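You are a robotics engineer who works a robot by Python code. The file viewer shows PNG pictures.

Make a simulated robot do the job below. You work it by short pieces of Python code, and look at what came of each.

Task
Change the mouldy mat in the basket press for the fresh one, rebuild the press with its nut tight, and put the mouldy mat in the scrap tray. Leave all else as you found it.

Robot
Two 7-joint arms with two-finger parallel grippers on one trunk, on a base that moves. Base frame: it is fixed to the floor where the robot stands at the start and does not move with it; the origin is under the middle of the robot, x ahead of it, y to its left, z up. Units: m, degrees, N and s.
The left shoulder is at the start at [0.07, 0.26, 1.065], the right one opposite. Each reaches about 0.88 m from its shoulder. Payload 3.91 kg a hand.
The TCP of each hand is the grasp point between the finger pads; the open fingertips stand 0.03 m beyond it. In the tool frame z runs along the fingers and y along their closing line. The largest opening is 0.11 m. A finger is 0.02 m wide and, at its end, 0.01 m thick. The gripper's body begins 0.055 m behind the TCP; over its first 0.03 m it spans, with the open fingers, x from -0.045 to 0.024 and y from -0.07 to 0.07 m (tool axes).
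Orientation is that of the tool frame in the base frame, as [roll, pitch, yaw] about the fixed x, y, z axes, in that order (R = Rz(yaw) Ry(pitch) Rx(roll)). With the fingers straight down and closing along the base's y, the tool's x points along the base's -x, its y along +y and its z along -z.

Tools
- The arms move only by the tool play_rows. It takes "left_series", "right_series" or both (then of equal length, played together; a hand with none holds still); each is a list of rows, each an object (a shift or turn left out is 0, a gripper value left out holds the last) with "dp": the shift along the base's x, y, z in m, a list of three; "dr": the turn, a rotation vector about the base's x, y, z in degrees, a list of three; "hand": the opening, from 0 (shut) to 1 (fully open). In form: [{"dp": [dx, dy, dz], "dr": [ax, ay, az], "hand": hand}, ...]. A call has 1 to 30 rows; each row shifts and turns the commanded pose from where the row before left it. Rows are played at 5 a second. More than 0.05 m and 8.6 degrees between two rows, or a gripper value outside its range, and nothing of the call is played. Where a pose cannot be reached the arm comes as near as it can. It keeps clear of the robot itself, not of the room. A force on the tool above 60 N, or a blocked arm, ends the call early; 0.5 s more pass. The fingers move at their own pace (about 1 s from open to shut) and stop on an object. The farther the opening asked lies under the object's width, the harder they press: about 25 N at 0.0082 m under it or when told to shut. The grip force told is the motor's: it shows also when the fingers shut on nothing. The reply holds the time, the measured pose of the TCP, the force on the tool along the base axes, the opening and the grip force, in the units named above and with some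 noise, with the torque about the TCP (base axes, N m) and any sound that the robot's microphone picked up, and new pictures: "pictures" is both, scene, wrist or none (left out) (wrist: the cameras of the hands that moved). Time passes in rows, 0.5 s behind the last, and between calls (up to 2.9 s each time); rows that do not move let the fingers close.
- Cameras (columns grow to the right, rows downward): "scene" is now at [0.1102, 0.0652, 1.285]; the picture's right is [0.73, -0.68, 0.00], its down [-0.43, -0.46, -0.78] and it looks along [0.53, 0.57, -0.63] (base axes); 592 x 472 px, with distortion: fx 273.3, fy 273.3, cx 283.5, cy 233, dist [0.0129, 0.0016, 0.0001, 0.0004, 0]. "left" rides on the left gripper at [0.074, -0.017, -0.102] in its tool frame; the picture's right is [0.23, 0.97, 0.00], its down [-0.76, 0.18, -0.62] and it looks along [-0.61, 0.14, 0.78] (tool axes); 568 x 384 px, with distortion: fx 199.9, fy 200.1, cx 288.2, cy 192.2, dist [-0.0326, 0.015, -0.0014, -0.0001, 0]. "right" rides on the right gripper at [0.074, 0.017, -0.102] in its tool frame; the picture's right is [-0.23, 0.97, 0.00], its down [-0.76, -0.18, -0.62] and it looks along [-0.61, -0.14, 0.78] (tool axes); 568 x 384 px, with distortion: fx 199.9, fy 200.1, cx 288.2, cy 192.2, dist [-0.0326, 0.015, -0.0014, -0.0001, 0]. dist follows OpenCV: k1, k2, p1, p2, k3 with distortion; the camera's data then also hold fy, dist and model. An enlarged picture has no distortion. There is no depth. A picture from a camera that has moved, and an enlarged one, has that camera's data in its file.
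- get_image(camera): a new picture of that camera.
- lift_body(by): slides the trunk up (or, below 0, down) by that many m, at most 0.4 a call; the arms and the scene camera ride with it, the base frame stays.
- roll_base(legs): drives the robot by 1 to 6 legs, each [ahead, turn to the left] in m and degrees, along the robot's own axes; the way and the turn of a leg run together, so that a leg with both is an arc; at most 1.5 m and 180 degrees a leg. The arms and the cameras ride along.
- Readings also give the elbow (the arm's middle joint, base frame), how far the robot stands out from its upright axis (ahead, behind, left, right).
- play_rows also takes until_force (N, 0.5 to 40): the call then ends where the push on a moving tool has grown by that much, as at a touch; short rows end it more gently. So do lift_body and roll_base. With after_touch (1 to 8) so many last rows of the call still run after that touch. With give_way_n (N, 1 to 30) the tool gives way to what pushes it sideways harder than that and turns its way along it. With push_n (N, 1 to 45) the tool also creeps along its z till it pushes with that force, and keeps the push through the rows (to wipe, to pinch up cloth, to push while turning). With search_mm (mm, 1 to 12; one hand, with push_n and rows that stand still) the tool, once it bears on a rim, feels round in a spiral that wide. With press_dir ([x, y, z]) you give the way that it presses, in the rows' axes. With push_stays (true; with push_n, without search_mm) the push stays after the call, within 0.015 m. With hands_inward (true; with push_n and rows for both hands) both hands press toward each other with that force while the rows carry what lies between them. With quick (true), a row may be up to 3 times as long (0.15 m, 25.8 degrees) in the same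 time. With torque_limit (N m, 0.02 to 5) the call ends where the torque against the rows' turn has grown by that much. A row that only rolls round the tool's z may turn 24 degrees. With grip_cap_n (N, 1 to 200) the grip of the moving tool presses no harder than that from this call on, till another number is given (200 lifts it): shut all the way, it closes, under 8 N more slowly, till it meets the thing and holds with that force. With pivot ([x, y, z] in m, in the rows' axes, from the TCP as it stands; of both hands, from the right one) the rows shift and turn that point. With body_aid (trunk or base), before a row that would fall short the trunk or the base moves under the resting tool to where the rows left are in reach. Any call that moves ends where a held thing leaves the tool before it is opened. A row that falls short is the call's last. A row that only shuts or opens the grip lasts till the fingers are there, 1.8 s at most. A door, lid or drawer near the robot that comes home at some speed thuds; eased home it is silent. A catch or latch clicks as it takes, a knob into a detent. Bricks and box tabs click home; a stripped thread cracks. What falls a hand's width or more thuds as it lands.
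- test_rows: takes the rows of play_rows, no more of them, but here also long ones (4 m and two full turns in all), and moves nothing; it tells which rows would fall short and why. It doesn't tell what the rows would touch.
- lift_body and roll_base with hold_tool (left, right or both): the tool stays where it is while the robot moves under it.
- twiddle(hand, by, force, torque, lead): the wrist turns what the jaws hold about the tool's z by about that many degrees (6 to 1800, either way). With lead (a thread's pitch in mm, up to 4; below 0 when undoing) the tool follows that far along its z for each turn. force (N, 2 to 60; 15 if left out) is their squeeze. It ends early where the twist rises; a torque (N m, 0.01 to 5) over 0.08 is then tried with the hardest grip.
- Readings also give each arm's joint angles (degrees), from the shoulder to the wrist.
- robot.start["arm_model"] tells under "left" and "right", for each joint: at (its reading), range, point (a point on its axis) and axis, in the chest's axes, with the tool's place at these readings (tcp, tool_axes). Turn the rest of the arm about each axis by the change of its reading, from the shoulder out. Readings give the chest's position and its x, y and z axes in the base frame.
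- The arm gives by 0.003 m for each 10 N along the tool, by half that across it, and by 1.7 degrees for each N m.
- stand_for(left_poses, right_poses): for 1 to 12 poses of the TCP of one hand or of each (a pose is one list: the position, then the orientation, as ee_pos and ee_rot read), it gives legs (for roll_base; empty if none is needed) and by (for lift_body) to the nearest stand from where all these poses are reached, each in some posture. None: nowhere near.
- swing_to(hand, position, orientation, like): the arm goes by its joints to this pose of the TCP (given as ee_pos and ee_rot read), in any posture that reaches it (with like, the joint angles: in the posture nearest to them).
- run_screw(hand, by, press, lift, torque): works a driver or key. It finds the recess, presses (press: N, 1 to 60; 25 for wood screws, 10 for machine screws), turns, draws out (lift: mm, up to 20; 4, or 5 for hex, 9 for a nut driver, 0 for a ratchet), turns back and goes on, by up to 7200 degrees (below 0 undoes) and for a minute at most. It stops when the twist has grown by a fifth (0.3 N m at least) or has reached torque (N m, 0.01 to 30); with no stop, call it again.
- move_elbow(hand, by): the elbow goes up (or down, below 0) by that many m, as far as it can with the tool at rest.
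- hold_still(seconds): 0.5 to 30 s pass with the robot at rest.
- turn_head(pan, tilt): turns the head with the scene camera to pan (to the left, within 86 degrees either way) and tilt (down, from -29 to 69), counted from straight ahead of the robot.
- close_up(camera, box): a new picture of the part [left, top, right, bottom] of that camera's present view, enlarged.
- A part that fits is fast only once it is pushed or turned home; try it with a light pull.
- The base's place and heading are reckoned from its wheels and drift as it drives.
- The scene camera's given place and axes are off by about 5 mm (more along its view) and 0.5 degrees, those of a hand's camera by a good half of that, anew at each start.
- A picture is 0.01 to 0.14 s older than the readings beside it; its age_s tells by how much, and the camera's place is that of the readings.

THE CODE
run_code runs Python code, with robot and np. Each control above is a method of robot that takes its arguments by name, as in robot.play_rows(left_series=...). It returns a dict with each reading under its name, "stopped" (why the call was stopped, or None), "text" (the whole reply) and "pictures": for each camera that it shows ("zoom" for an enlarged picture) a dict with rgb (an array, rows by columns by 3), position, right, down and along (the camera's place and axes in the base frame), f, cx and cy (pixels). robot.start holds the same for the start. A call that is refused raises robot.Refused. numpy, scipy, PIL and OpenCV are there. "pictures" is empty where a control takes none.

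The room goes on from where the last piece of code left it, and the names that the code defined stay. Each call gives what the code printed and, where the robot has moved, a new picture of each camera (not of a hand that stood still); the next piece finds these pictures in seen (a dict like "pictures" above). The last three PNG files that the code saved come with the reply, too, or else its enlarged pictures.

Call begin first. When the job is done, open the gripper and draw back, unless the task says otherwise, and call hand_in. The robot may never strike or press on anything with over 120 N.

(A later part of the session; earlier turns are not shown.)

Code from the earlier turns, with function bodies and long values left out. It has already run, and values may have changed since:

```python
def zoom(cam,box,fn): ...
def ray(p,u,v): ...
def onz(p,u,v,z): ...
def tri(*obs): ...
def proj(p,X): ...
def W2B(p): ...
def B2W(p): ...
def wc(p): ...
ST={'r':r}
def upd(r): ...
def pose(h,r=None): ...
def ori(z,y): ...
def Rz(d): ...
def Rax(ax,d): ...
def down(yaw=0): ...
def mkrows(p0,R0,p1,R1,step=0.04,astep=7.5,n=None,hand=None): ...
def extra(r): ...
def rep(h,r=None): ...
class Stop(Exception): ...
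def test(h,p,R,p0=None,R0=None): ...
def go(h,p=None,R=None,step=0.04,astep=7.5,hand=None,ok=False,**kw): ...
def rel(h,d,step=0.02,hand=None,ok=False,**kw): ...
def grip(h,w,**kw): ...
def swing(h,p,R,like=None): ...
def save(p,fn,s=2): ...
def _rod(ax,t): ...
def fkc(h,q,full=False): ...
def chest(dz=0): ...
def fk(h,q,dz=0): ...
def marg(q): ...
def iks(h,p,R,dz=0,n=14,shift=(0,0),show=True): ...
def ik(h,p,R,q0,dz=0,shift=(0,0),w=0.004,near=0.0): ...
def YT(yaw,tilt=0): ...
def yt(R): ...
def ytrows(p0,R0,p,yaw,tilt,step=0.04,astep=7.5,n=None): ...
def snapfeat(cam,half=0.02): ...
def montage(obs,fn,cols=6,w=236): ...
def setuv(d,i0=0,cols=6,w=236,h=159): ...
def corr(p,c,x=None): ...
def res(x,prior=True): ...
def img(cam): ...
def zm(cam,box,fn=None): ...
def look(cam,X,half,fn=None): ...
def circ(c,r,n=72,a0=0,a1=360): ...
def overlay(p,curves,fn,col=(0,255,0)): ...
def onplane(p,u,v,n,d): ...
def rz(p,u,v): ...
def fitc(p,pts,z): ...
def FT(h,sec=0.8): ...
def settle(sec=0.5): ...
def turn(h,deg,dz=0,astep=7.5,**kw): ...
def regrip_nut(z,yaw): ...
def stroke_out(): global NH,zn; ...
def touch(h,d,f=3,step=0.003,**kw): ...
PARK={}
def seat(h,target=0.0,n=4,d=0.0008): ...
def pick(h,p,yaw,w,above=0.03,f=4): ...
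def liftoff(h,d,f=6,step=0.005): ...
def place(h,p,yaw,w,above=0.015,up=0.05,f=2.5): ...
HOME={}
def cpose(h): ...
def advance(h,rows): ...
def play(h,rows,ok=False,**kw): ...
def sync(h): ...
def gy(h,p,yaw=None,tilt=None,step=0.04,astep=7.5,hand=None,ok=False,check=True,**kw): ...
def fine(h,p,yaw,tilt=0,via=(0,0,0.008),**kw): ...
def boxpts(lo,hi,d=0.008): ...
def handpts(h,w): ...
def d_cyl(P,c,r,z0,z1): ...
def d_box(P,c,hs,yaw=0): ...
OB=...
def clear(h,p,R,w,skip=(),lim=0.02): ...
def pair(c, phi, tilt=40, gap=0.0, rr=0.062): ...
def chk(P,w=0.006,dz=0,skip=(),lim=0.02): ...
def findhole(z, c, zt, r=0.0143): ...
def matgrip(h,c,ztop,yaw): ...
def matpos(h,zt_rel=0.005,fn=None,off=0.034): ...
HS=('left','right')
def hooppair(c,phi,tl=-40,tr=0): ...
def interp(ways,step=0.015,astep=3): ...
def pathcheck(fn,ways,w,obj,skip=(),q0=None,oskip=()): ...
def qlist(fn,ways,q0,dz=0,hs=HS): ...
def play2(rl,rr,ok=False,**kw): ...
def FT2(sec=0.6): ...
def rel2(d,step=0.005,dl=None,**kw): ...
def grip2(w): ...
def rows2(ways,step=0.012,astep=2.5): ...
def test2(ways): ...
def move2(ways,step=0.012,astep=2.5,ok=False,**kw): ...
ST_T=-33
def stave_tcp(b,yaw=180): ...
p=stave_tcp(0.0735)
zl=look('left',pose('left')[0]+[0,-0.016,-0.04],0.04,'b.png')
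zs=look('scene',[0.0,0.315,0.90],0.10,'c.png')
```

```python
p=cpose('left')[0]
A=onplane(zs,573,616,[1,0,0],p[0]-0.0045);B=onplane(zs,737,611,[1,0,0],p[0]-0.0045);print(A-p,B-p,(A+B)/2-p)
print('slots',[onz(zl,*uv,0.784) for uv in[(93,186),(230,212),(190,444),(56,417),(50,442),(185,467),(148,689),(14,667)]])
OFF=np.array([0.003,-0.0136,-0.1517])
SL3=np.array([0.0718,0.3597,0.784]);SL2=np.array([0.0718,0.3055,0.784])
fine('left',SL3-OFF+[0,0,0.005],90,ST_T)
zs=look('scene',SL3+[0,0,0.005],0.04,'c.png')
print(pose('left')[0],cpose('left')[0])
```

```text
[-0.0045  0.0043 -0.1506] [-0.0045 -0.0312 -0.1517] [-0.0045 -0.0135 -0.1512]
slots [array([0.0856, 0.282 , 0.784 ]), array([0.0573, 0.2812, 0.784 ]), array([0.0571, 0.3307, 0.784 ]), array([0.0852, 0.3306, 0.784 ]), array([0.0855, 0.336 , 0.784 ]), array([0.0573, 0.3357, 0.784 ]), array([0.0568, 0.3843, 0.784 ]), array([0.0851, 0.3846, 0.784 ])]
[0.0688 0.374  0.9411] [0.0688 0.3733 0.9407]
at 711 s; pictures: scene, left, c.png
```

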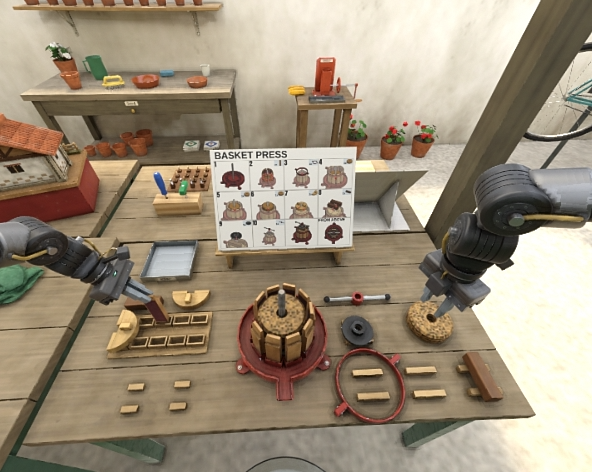

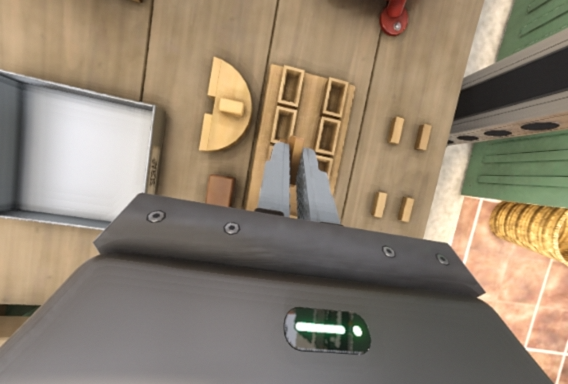

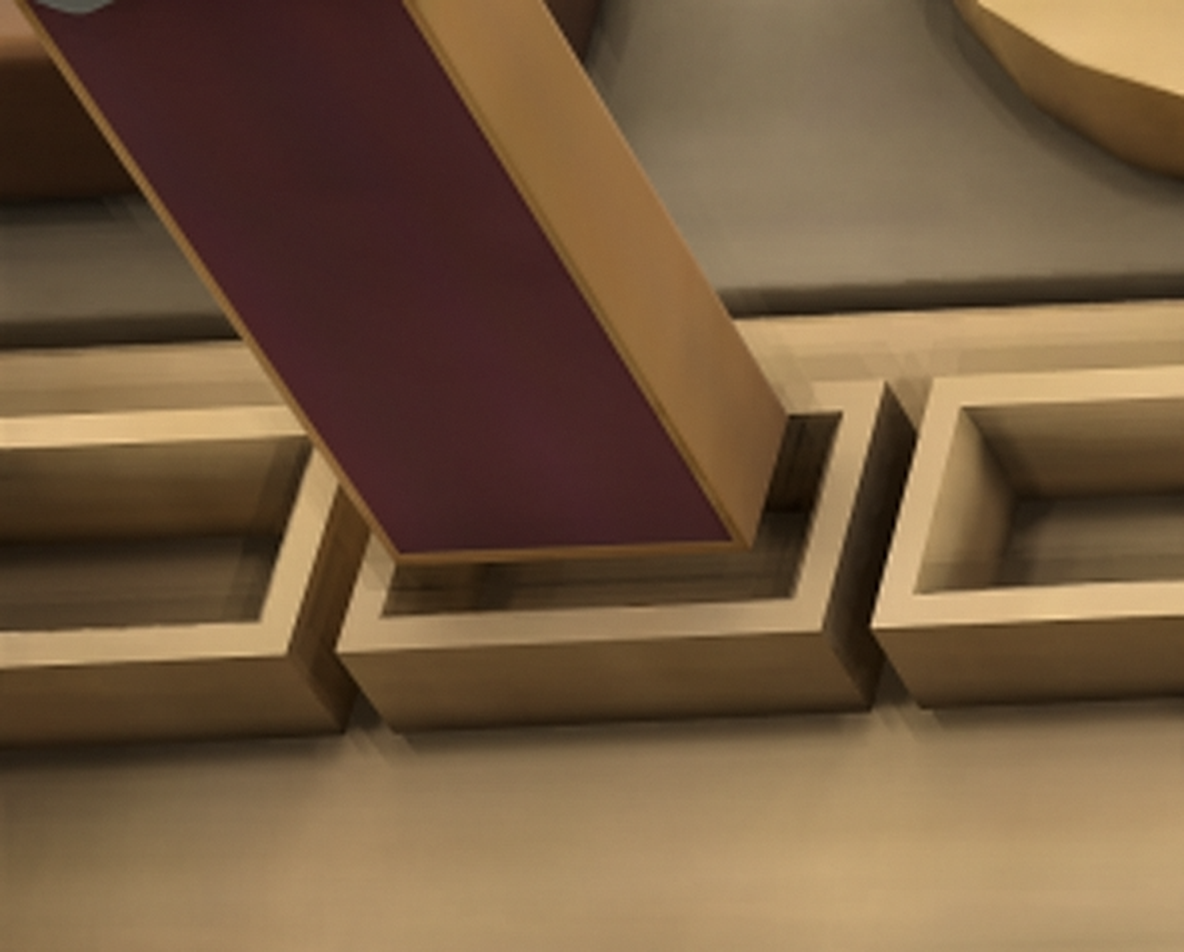

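```python
r=touch('left',[0,0,-0.03],f=2.5,step=0.0015);rep('left')
z=pose('left')[0][2]+OFF[2];print('foot z',z)
if r['stopped'] and z<0.770:
    PARK['st0']=pose('left')
    grip('left',0.022);rel('left',[0,0,0.05],step=0.01)
    gy('left',[0.02,0.30,1.08],90,ST_T)
zs=look('scene',SL3+[0,0,0.05],0.09,'c.png')
```

```text
left p [0.0698 0.3733 0.9203] z [-0.004 -0.543 -0.84 ] y [-1.     0.004  0.003] F [0.7 0.3 0. ] T [0.02 0.03 0.01] open 0.0079 grip 25.0 q [81.4, 49.5, -122.8, 72.2, -32.5, 34.0, -144.8] left joints allow a turn about the tool's z of: [40.0, -350.0] stopped in row 16 (left hand): the force on the tool changed by as much as was asked; the commanded pose now lies on the row's line, as far along as the tool got
foot z 0.7686
at 719 s; pictures: scene, left, c.png
```

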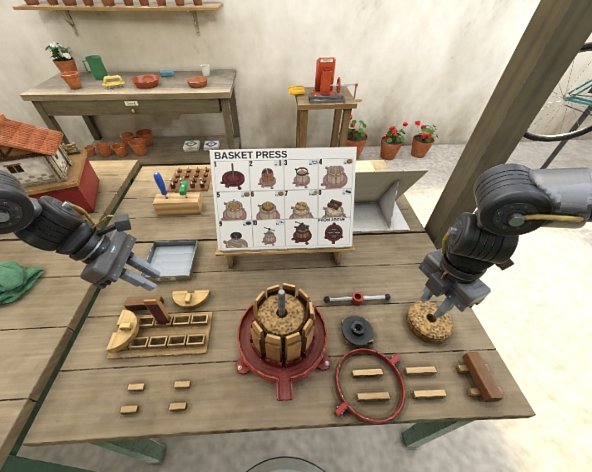

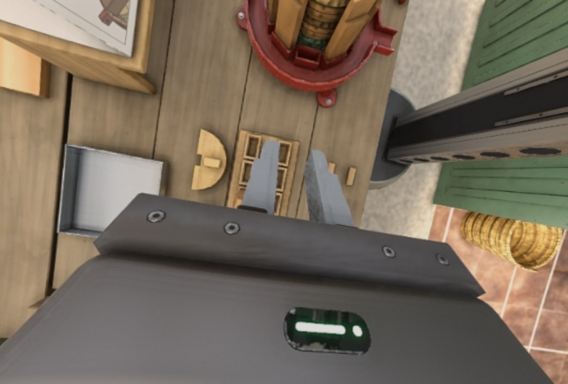

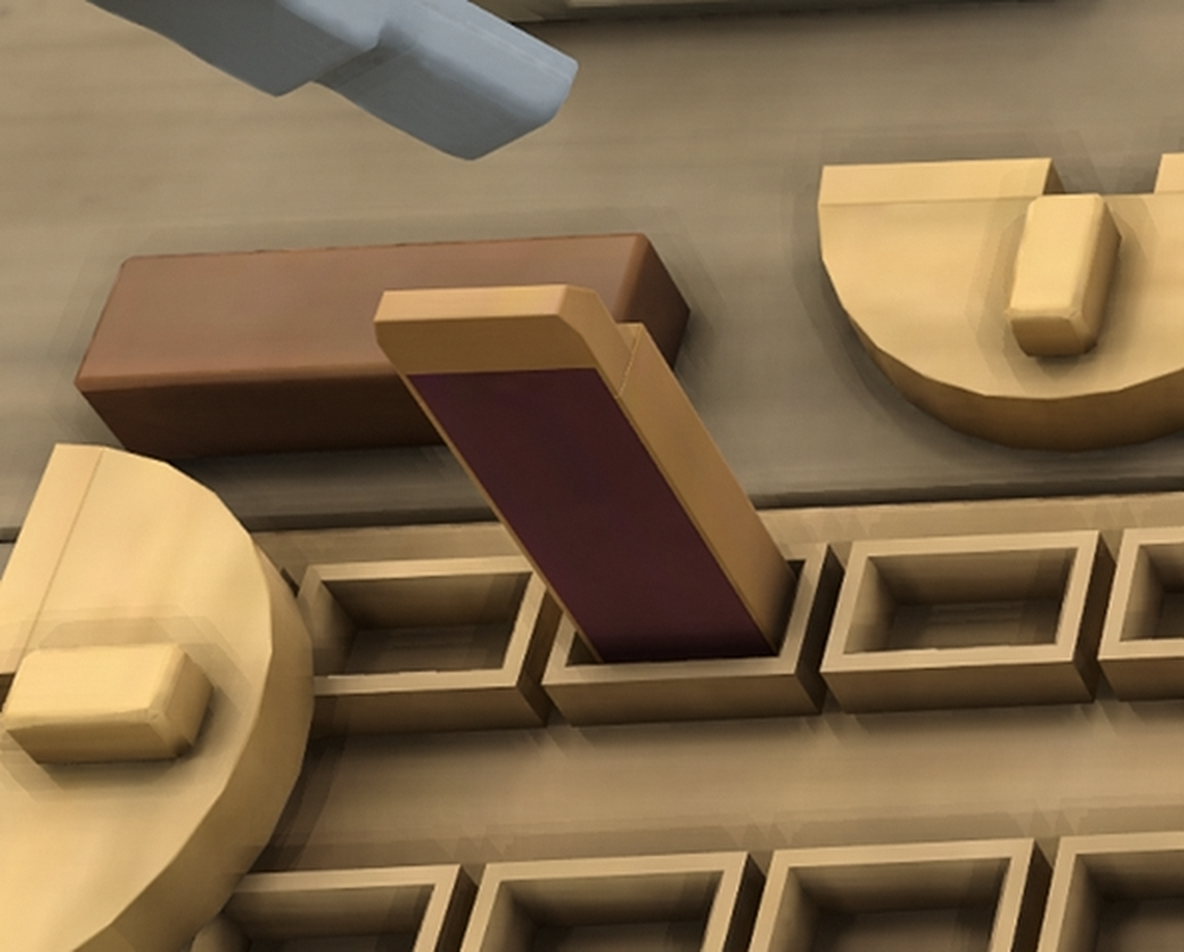

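```python
OB['rs0']=lambda P:d_box(P,[0.0718,0.36,0.838],[0.008,0.018,0.07]);del OB['st0']
p=stave_tcp(-0.0735);print(clear('left',p,YT(180,ST_T),0.02,skip=('st5',)))
gy('left',[-0.02,0.1,1.10],170,ST_T)
gy('left',p+[-0.0,0,0.125],180,ST_T)
fine('left',p+[0,0,0.025],180,ST_T)
zl=look('left',[0,-0.073,0.945],0.035,'a.png');rep('left')
```

```text
[(0.005, 'fing', 'st4'), (0.012, 'body', 'spindle'), (0.014, 'fing', 'st6')]
left p [-0.0124 -0.0733  0.9875] z [ 0.543 -0.001 -0.84 ] y [ 0.001 -1.     0.001] F [ 0.1 -0.  -0.2] T [-0.   -0.01  0.03] open 0.0218 grip 0.0 q [93.9, -21.8, -124.4, 94.2, -70.6, -27.7, 31.8] left joints allow a turn about the tool's z of: [200.0, -140.0]
at 729 s; pictures: scene, left, a.png
```

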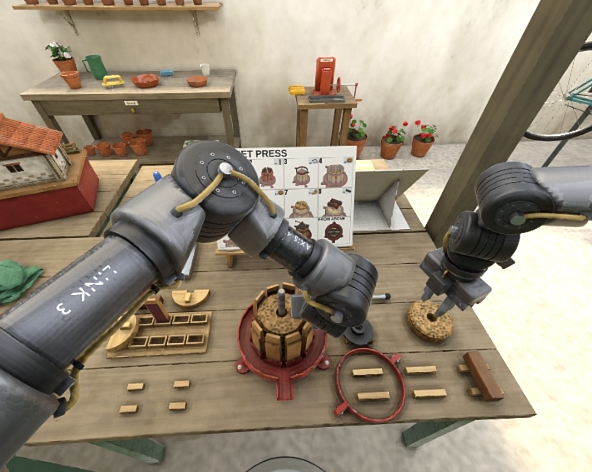

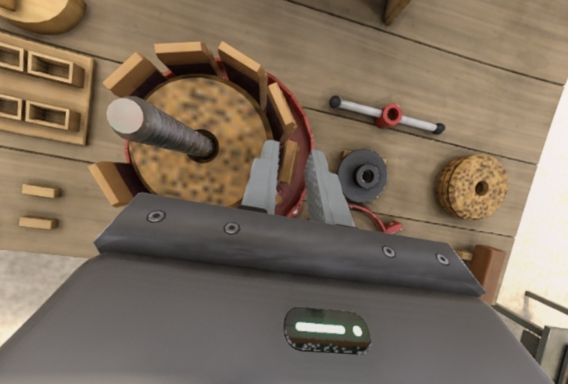

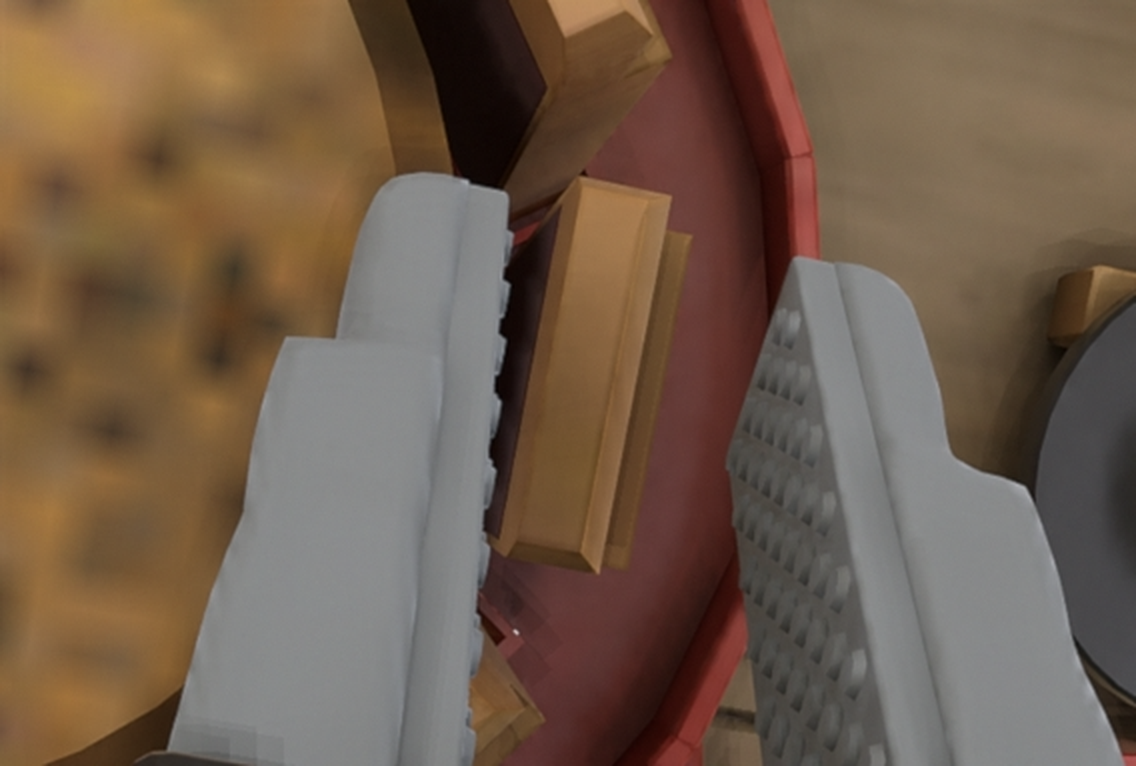

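```python
print('top',[onz(zl,*uv,.949) for uv in[(583,192),(654,208),(583,552),(516,541)]])
r=touch('left',[0,0,-0.025],f=2.5,step=0.003);rep('left')
if r['stopped']: raise Stop('touch')
grip('left',0.012);grip('left',0);print(FT('left'),ST['r']['left_opening'])
HOME['st5']=cpose('left');print(HOME['st5'][0],pose('left')[0])
liftoff('left',0.04,f=5,step=0.003)
rel('left',[0,-0.012,0.01],step=0.004)
gy('left',[-0.013,-0.085,1.2],180,ST_T,step=0.015)
gy('left',[-0.013,0.2,1.19],170,ST_T,step=0.02)
gy('left',[0.05,0.30,1.08],90,ST_T,step=0.015,astep=5)
OFF5=np.array([-0.003,-0.0136,-0.1517])
gy('left',SL2-OFF5+[0,0,0.03],90,ST_T,step=0.015)
fine('left',SL2-OFF5+[0,0,0.005],90,ST_T)
zs=look('scene',SL2+[0,0,0.005],0.04,'c.png')
```

```text
top [array([ 0.0168, -0.0705,  0.949 ]), array([ 0.0168, -0.077 ,  0.949 ]), array([-0.0144, -0.0766,  0.949 ]), array([-0.0146, -0.0704,  0.949 ])]
left p [-0.0114 -0.0738  0.9615] z [ 0.543  0.    -0.84 ] y [ 0. -1. -0.] F [-0.5  0.5  0.5] T [ 0.02  0.   -0.02] open 0.0218 grip 0.1 q [89.2, -20.9, -123.9, 91.1, -71.5, -31.0, 28.8] left joints allow a turn about the tool's z of: [200.0, -150.0]
(array([0.4428, 0.0627, 0.    ]), array([-0.0126,  0.0253,  0.03  ])) 0.0077
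[-0.0133 -0.0735  0.9627] [-0.0117 -0.0737  0.9615]
lifted [ 0.3  0.3 -1.6] [-0.01 -0.01  0.02] 0.0077
at 754 s; pictures: scene, left, c.png
```

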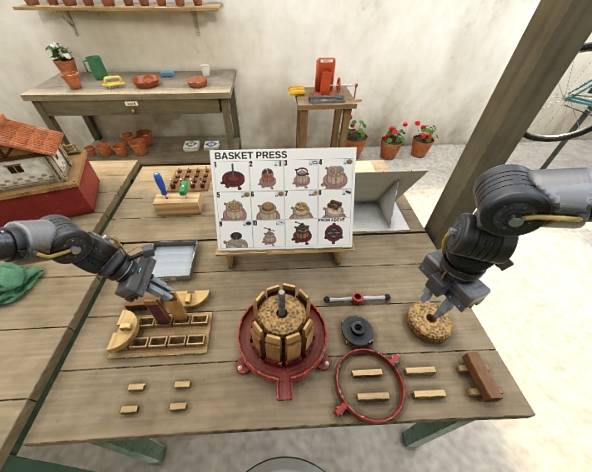

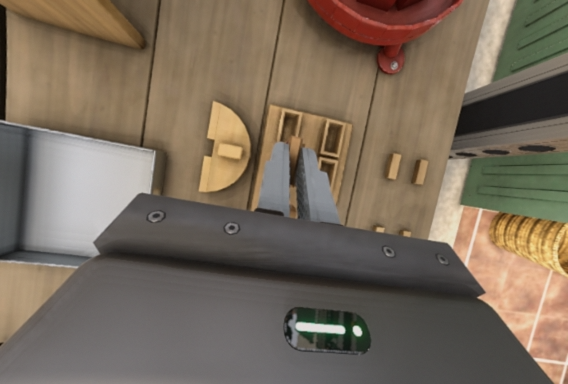

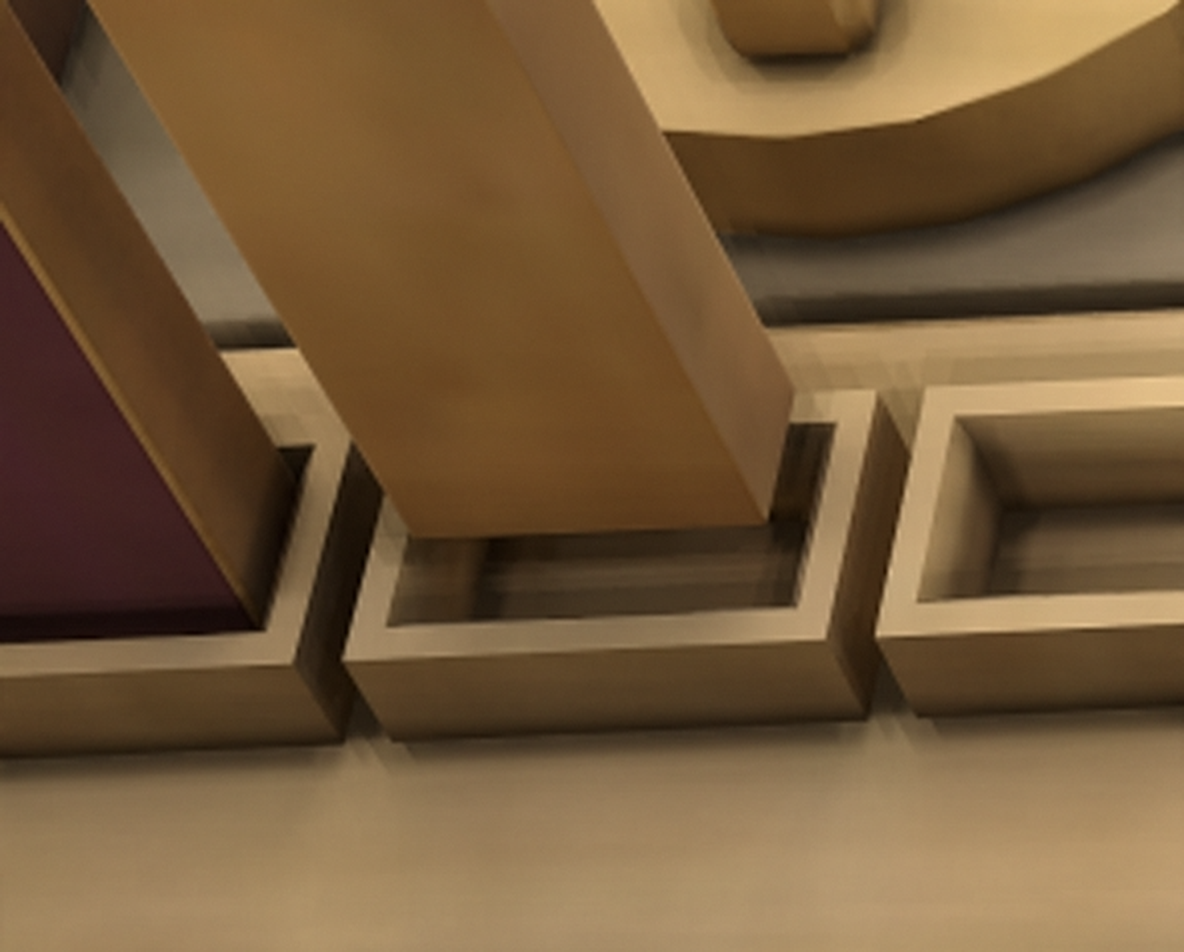

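```python
rel('left',[-0.003,0.0005,0]);settle()
zs=look('scene',SL2+[0,0,0.005],0.04,'b.png')
r=touch('left',[0,0,-0.03],f=2.5,step=0.0015);rep('left')
z=pose('left')[0][2]+OFF[2];print('foot z',z)
if r['stopped'] and z<0.772:
    PARK['st5']=pose('left')
    grip('left',0.022);rel('left',[0,0,0.05],step=0.01)
    OB['rs5']=lambda P:d_box(P,[0.0718,0.3055,0.838],[0.008,0.018,0.07]);del OB['st5']
    gy('left',[0.0,0.22,1.02],90,-50,hand=0.06)
    gy('left',[-0.01,0.15,0.90],90,-55);settle()
    zl=look('left',[0,0.07,0.84],0.035,'a.png')
zs=look('scene',[0,0,0.88],0.11,'c.png')
```

```text
left p [0.0735 0.3184 0.919 ] z [-0.004 -0.545 -0.839] y [-1.     0.004  0.001] F [-0.4  0.1  0.8] T [0.01 0.07 0.  ] open 0.0077 grip 25.3 q [81.7, 46.0, -123.5, 76.8, -29.0, 28.8, -138.1] left joints allow a turn about the tool's z of: [40.0, -340.0] stopped in row 16 (left hand): the force on the tool changed by as much as was asked; the commanded pose now lies on the row's line, as far along as the tool got
foot z 0.7673000000000001
at 765 s; pictures: scene, left, b.png, a.png, c.png
```

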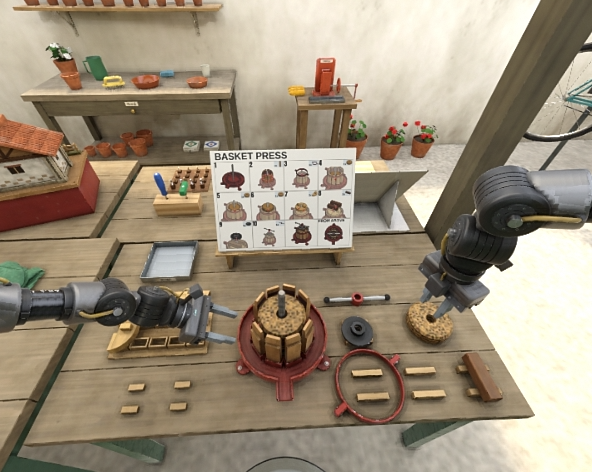

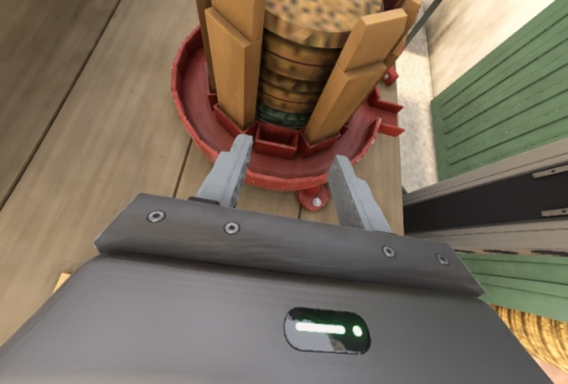

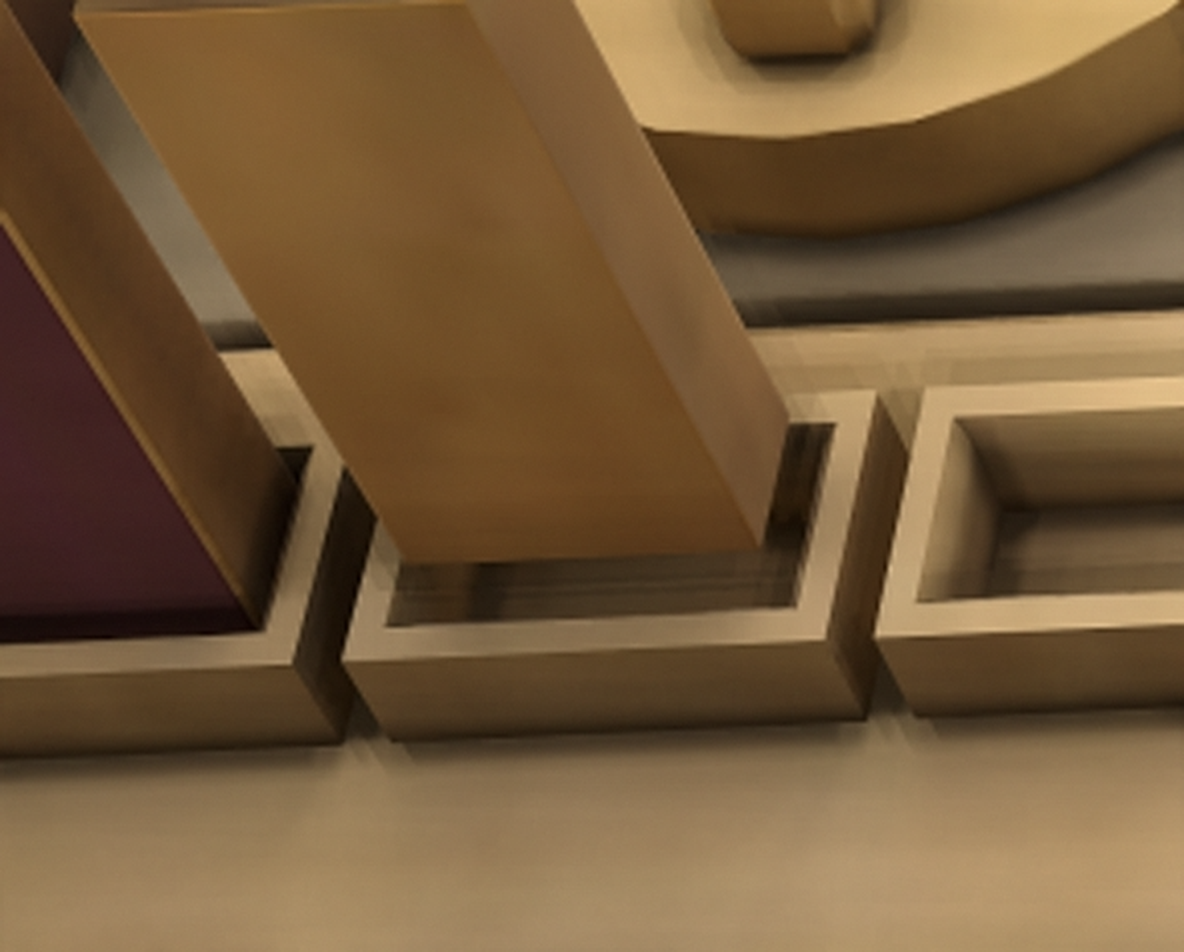

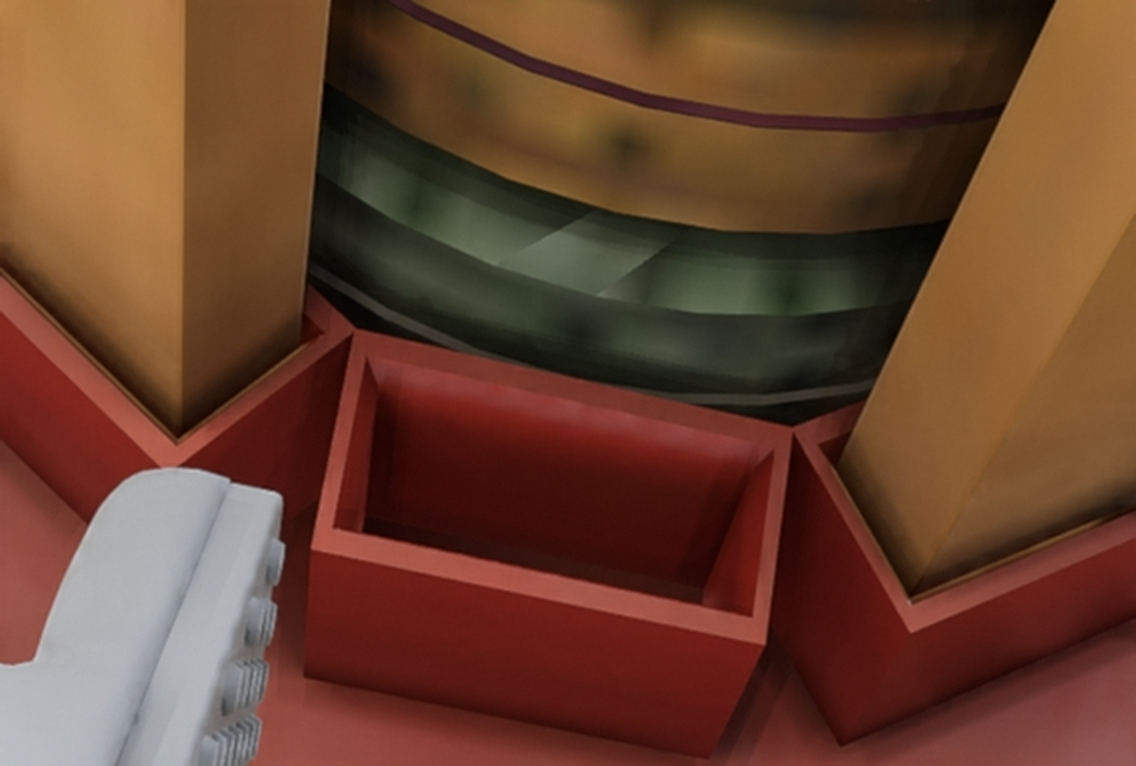

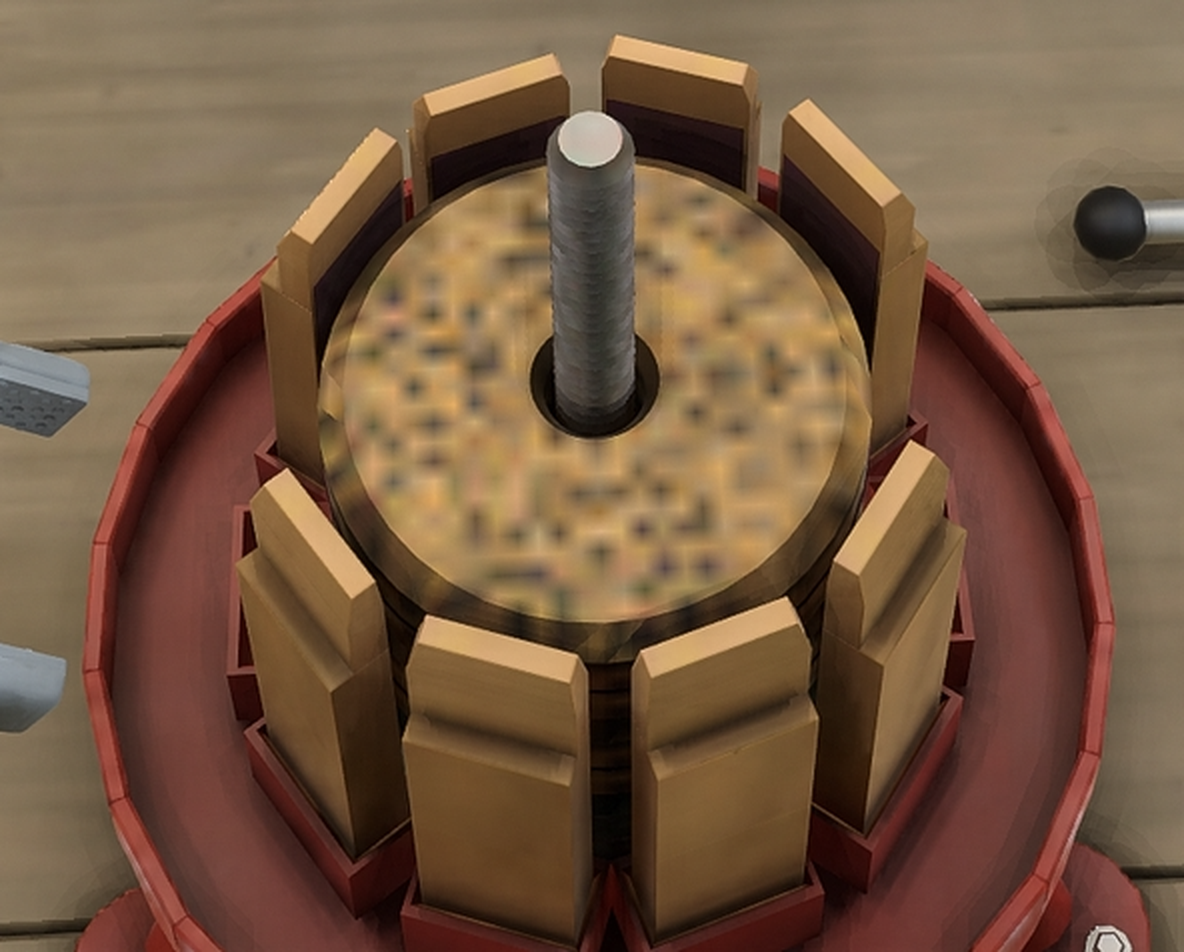

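```python
def oncyl(p,u,v,r=0.062):
    o,w=ray(p,u,v);a=w[:2]@w[:2];b=o[:2]@w[:2];c=o[:2]@o[:2]-r*r
    return o+w*(-b-np.sqrt(b*b-a*c))/a
for n,uv in dict(mid_line=(645,101),mid_low=(620,213),g_top=(600,296),g_line=(420,332),g_line2=(700,398)).items(): print(n,oncyl(zl,*uv))
print('sock',tri((zl,767,643),(zs,227,675)),tri((zl,313,548),(zs,234,506)),tri((zl,912,632),(zs,244,734)))
zs_top=0.836
print([onz(zl,*uv,zs_top) for uv in[(354,331),(793,428),(767,643),(313,548),(367,356),(774,447),(752,615),(333,527)]])
print('floor',onplane(zl,711,757,[0,1,0],0.0887),onplane(zl,767,643,[0,1,0],0.0887))
print('top mat',rz(zs,595,384))
rep('left');q=ST['r']['left_joint angles'];print(np.array(fk('left',q)[2]))
za=look('scene',[0.03,0.3,0.90],0.14,'a.png')
```

```text
mid_line [-0.0002  0.062   0.8697]
mid_low [-0.0005  0.062   0.8558]
g_top [-0.0005  0.062   0.844 ]
g_line [0.0154 0.0601 0.8297]
g_line2 [-0.0127  0.0607  0.8303]
sock (array([-0.0219,  0.0887,  0.8352]), [0.0002, 0.0002]) (array([0.0207, 0.0888, 0.835 ]), [0.0003, 0.0003]) (array([-0.0358,  0.0841,  0.8347]), [0.0003, 0.0003])
[array([0.0212, 0.066 , 0.836 ]), array([-0.0214,  0.0656,  0.836 ]), array([-0.0216,  0.089 ,  0.836 ]), array([0.0209, 0.0892, 0.836 ]), array([0.0196, 0.0683, 0.836 ]), array([-0.0198,  0.0681,  0.836 ]), array([-0.0198,  0.0864,  0.836 ]), array([0.0195, 0.0867, 0.836 ])]
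floor [-0.0216  0.0887  0.8098] [-0.0217  0.0887  0.8355]
top mat (0.0002, 0.9261)
left p [-0.0117  0.1485  0.9024] z [-0.002 -0.818 -0.575] y [-1.     0.001  0.002] F [0.  0.6 0.1] T [ 0.03 -0.01 -0.02] open 0.0602 grip 0.0 q [64.9, 43.6, -113.5, 91.8, -9.3, 19.6, -132.3]
[[-0.4075  0.1969  1.3579]
 [-0.4043  0.2692  1.3579]
 [-0.3264  0.3442  1.3231]
 [-0.1333  0.4979  1.2223]
 [-0.0299  0.3549  1.0684]
 [-0.0108  0.3052  1.012 ]
 [-0.0109  0.2602  0.9803]]
at 765 s; pictures: a.png
```

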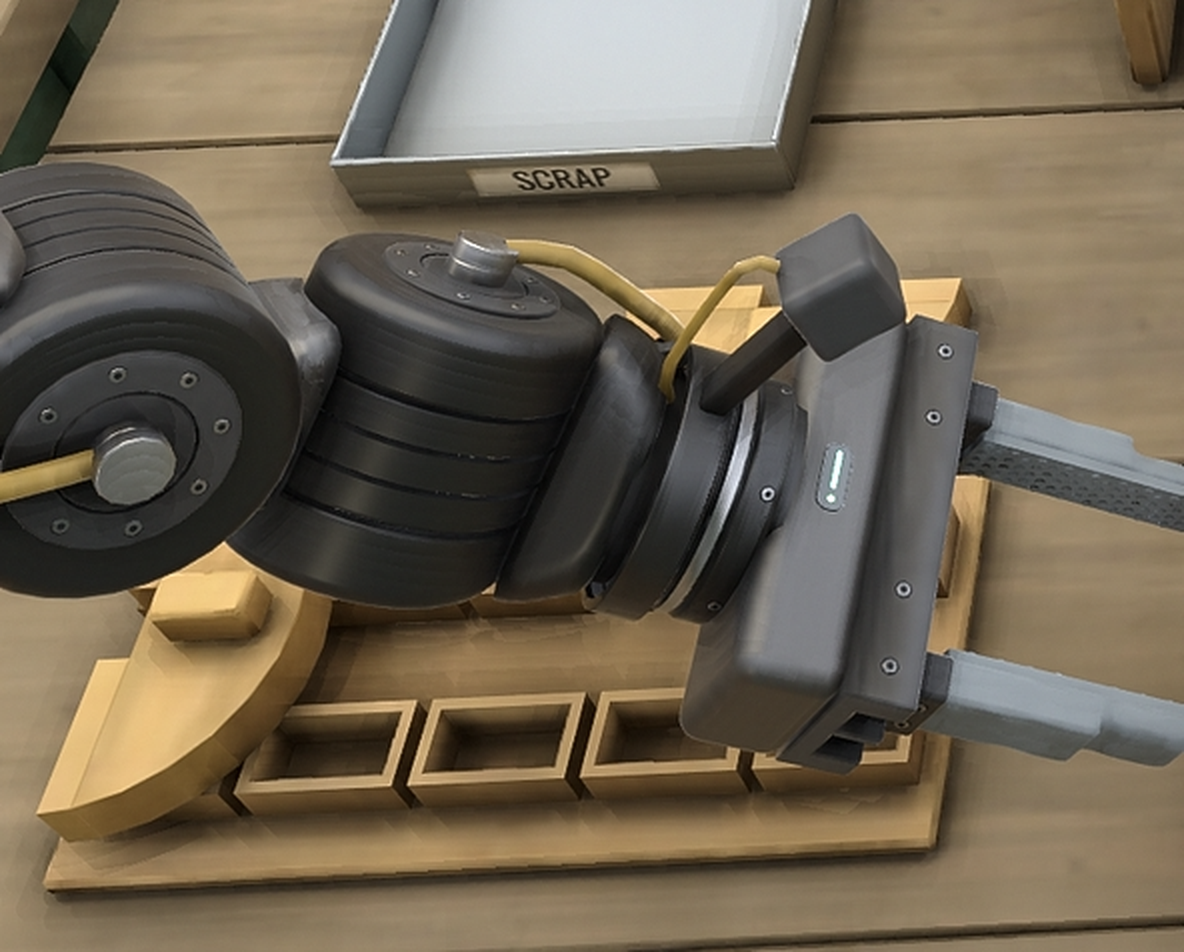

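```python
MT=38
def mpair(c,phi,gap=0.0): return pair(c,phi,MT,gap,rr=0.0612)
OB['pan']=lambda P:np.min([np.maximum(d_cyl(P,[0,0],0.126,0.79,0.829),0.119-np.hypot(P[:,0],P[:,1])),d_cyl(P,[0,0],0.126,0.76,0.811),d_box(P,[-0.14,0,0.815],[0.028,0.02,0.015])],0)
MAT=np.vstack([circ([0,0,z],r,48) for z,r in((0.012,0.056),(0.006,0.062),(-0.022,0.062),(-0.028,0.056),(-0.028,0.035),(-0.028,0.015))])
QM={'left':[62,43,-100,103,-32,8,54],'right':[66,40,-100,99,-32,14,51]}
W_P0=[[0,0,1.07,0],[-0.04,-0.13,1.07,0],[-0.10,-0.21,1.04,8],[-0.125,-0.226,0.96,20],[-0.127,-0.224,0.90,27],[-0.127,-0.224,0.806,27]]
pathcheck(mpair,[[0,0,0.842,0]]+W_P0,0.008,MAT,q0=QM,oskip=('spindle',))
qlist(mpair,[[0,0,0.842,0]]+W_P0,QM)
W_Q=[[0,0,1.07,0],[-0.04,0.13,1.07,0],[-0.10,0.24,1.04,-6],[-0.13,0.269,0.96,-14],[-0.13,0.269,0.90,-20],[-0.13,0.269,0.802,-20]]
pathcheck(mpair,W_Q,0.008,MAT,q0=QM)
```

```text
joint margins {'left': 23.05655352951809, 'right': 27.564847616799298}
   ('obj', 'P0b') (0.001, [-0.13, -0.22, 0.81, 27.0])
   ('obj', 'pan') (0.003, [0.0, 0.0, 0.84, 0.0])
   ('left', 'fing', 'st1') (0.006, [0.0, 0.0, 0.84, 0.0])
   ('left', 'fing', 'st9') (0.006, [0.0, 0.0, 0.84, 0.0])
   ('right', 'fing', 'st4') (0.006, [0.0, 0.0, 0.84, 0.0])
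   ('right', 'fing', 'st6') (0.006, [0.0, 0.0, 0.84, 0.0])
   ('obj', 'st1') (0.006, [0.0, 0.0, 0.84, 0.0])
   ('obj', 'st2') (0.006, [0.0, 0.0, 0.84, 0.0])
   ('obj', 'st3') (0.006, [0.0, 0.0, 0.84, 0.0])
   ('obj', 'st4') (0.006, [0.0, 0.0, 0.84, 0.0])
   ('obj', 'st6') (0.006, [0.0, 0.0, 0.84, 0.0])
   ('obj', 'st7') (0.006, [0.0, 0.0, 0.84, 0.0])
   ('obj', 'st8') (0.006, [0.0, 0.0, 0.84, 0.0])
   ('obj', 'st9') (0.006, [0.0, 0.0, 0.84, 0.0])
   ('left', 'body', 'st1') (0.011, [0.0, 0.0, 0.84, 0.0])
   ('left', 'body', 'st9') (0.011, [0.0, 0.0, 0.84, 0.0])
   ('right', 'body', 'st4') (0.011, [0.0, 0.0, 0.84, 0.0])
   ('right', 'body', 'st6') (0.011, [0.0, 0.0, 0.84, 0.0])
   ('left', 'fing', 'hoop') (0.012, [-0.13, -0.22, 0.81, 27.0])
   ('right', 'fing', 'hoop') (0.012, [-0.13, -0.22, 0.81, 27.0])
   ('left', 'fing', 'pan') (0.019, [0.0, 0.0, 0.84, 0.0])
   ('right', 'fing', 'pan') (0.019, [0.0, 0.0, 0.84, 0.0])
[0.   0.   0.84 0.  ]  [50, 31, -81, 85, -45, -4, 39] m39 e0.000 el[-0.13  0.43  1.14] [53, 27, -84, 80, -46, 0, 37] m38 e0.000 el[-0.15 -0.41  1.15]
[0.   0.   0.89 0.  ]  [55, 34, -83, 93, -46, -5, 47] m38 e0.000 el[-0.12  0.44  1.17] [58, 30, -86, 88, -47, -1, 44] m37 e0.000 el[-0.14 -0.43  1.18]
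[0.   0.   0.93 0.  ]  [61, 36, -85, 100, -47, -4, 55] m37 e0.000 el[-0.11  0.45  1.2 ] [64, 32, -88, 95, -48, 0, 51] m36 e0.000 el[-0.13 -0.44  1.21]
[0.   0.   0.98 0.  ]  [68, 37, -88, 105, -49, -3, 62] m35 e0.000 el[-0.1   0.46  1.24] [70, 33, -89, 101, -49, 1, 58] m35 e0.000 el[-0.12 -0.45  1.25]
[0.   0.   1.02 0.  ]  [75, 38, -89, 110, -50, -1, 68] m34 e0.000 el[-0.09  0.47  1.28] [77, 34, -91, 105, -50, 3, 65] m34 e0.000 el[-0.12 -0.45  1.28]
[0.   0.   1.07 0.  ]  [82, 39, -91, 113, -50, 2, 75] m31 e0.000 el[-0.08  0.47  1.31] [83, 35, -92, 109, -50, 6, 70] m34 e0.000 el[-0.11 -0.46  1.32]
[-0.01 -0.04  1.07  0.  ]  [82, 33, -91, 114, -50, -2, 80] m30 e0.000 el[-0.07  0.43  1.31] [83, 42, -92, 112, -51, 8, 68] m32 e0.000 el[-0.14 -0.49  1.32]
[-0.03 -0.09  1.07  0.  ]  [82, 27, -91, 114, -50, -6, 84] m30 e0.000 el[-0.05  0.4   1.31] [83, 49, -92, 115, -52, 10, 64] m29 e0.000 el[-0.17 -0.53  1.32]
[-0.04 -0.13  1.07  0.  ]  [82, 20, -92, 112, -50, -10, 88] m32 e0.000 el[-0.04  0.35  1.31] [83, 55, -92, 116, -52, 13, 60] m28 e0.000 el[-0.2  -0.55  1.33]
[-0.06 -0.16  1.06  2.67]  [81, 16, -93, 114, -50, -17, 95] m30 e0.000 el[-0.03  0.33  1.3 ] [82, 59, -92, 116, -53, 16, 54] m28 e0.000 el[-0.22 -0.57  1.32]
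[-0.08 -0.18  1.05  5.33]  [79, 11, -94, 115, -51, -23, 101] m29 e0.000 el[-0.03  0.29  1.29] [81, 62, -93, 116, -54, 18, 47] m28 e0.000 el[-0.24 -0.58  1.32]
[-0.1  -0.21  1.04  8.  ]  [78, 5, -95, 115, -53, -29, 107] m28 e0.000 el[-0.03  0.25  1.27] [80, 66, -94, 115, -56, 20, 41] m28 e0.000 el[-0.26 -0.59  1.32]
[-0.11 -0.22  1.   14.  ]  [70, 2, -95, 114, -54, -40, 109] m25 e0.000 el[-0.05  0.24  1.22] [76, 63, -96, 109, -56, 21, 30] m28 e0.000 el[-0.25 -0.58  1.31]
[-0.12 -0.23  0.96 20.  ]  [59, 0, -93, 111, -56, -51, 107] m23 e0.000 el[-0.08  0.22  1.16] [73, 59, -99, 103, -56, 23, 20] m28 e0.000 el[-0.23 -0.57  1.29]
[-0.13 -0.22  0.93 23.5 ]  [46, 2, -86, 108, -54, -59, 94] m25 e0.000 el[-0.13  0.24  1.1 ] [71, 55, -100, 97, -56, 23, 14] m28 e0.000 el[-0.22 -0.55  1.27]
[-0.13 -0.22  0.9  27.  ]  [30, 3, -77, 105, -41, -66, 68] m26 e0.000 el[-0.21  0.25  1.03] [68, 51, -101, 91, -56, 24, 8] m28 e0.000 el[-0.2  -0.54  1.26]
[-0.13 -0.22  0.85 27.  ]  [25, 5, -79, 99, -21, -61, 47] m28 e0.000 el[-0.24  0.26  1.02] [62, 48, -100, 83, -55, 24, 3] m29 e0.000 el[-0.2  -0.52  1.22]
[-0.13 -0.22  0.81 27.  ]  [21, 4, -79, 91, -10, -54, 36] m27 e0.000 el[-0.26  0.26  1.01] [57, 43, -99, 73, -54, 25, -3] m30 e0.000 el[-0.19 -0.5   1.19]
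joint margins {'left': 22.06101560737632, 'right': 18.607413498933347}
   ('obj', 'Qb') (0.003, [-0.13, 0.27, 0.8, -20.0])
   ('obj', 'spindle') (0.014, [-0.01, 0.02, 1.07, 0.0])
   ('obj', 'table') (0.014, [-0.13, 0.27, 0.8, -20.0])
at 765 s; pictures: none, as the robot has not moved
```

```python
gy('left',[-0.02,0.17,1.08],90,-30,hand=0.008)
gy('left',[-0.03,0.22,1.10],270,0)
def approach2(c,phi,gap,dz=0.0,step=0.02):
    P=mpair(np.array(c,float)+[0,0,dz],phi,gap)
    rows={h:None for h in HS};n=1
    for h in HS:
        p0,R0=cpose(h);n=max(n,len(ytrows(p0,R0,P[h][0],*yt(P[h][1]),step=step,astep=5)))
    for h in HS:
        p0,R0=cpose(h);rows[h]=ytrows(p0,R0,P[h][0],*yt(P[h][1]),n=n)
    return play2(rows['left'],rows['right'])
def sync2():
    settle()
    for h in HS: sync(h)
gy('right',[-0.03,-0.22,1.10],90,0,hand=0.008)
C=[0,0,0.915]
approach2(C,0,0.05,0.10);sync2()
approach2(C,0,0.04,0.0);sync2()
approach2(C,0,0.02,0.0,step=0.005);sync2()
approach2(C,0,0.006,0.0,step=0.004);sync2()
approach2(C,0,0.005,0.0)
rep('left');rep('right')
zl=look('left',[0,0.062,0.915],0.035,'a.png');zr=look('right',[0,-0.062,0.915],0.035,'b.png');zs=look('scene',[0,0,0.92],0.11,'c.png')
```

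```text
left p [0.0004 0.0897 0.9314] z [ 0.005 -0.62  -0.785] y [1.    0.003 0.004] F [ 0.5 -0.5 -0.6] T [0.02 0.02 0.01] open 0.0088 grip 0.1 q [72.2, 34.1, -109.8, 98.0, -28.1, 0.0, 58.8] left joints allow a turn about the tool's z of: [240.0, -120.0] right joints allow a turn about the tool's z of: [130.0, -240.0]
right p [-0.0007 -0.0919  0.9316] z [ 0.001  0.618 -0.786] y [-1.     0.002 -0.   ] F [ 0.7 -0.1  0.7] T [-0.   -0.01  0.  ] open 0.0075 grip 0.0 q [71.1, 30.9, -106.2, 93.2, -32.8, 4.0, 54.4] left joints allow a turn about the tool's z of: [240.0, -120.0] right joints allow a turn about the tool's z of: [130.0, -240.0]
at 783 s; pictures: scene, right, left, a.png, b.png, c.png
```

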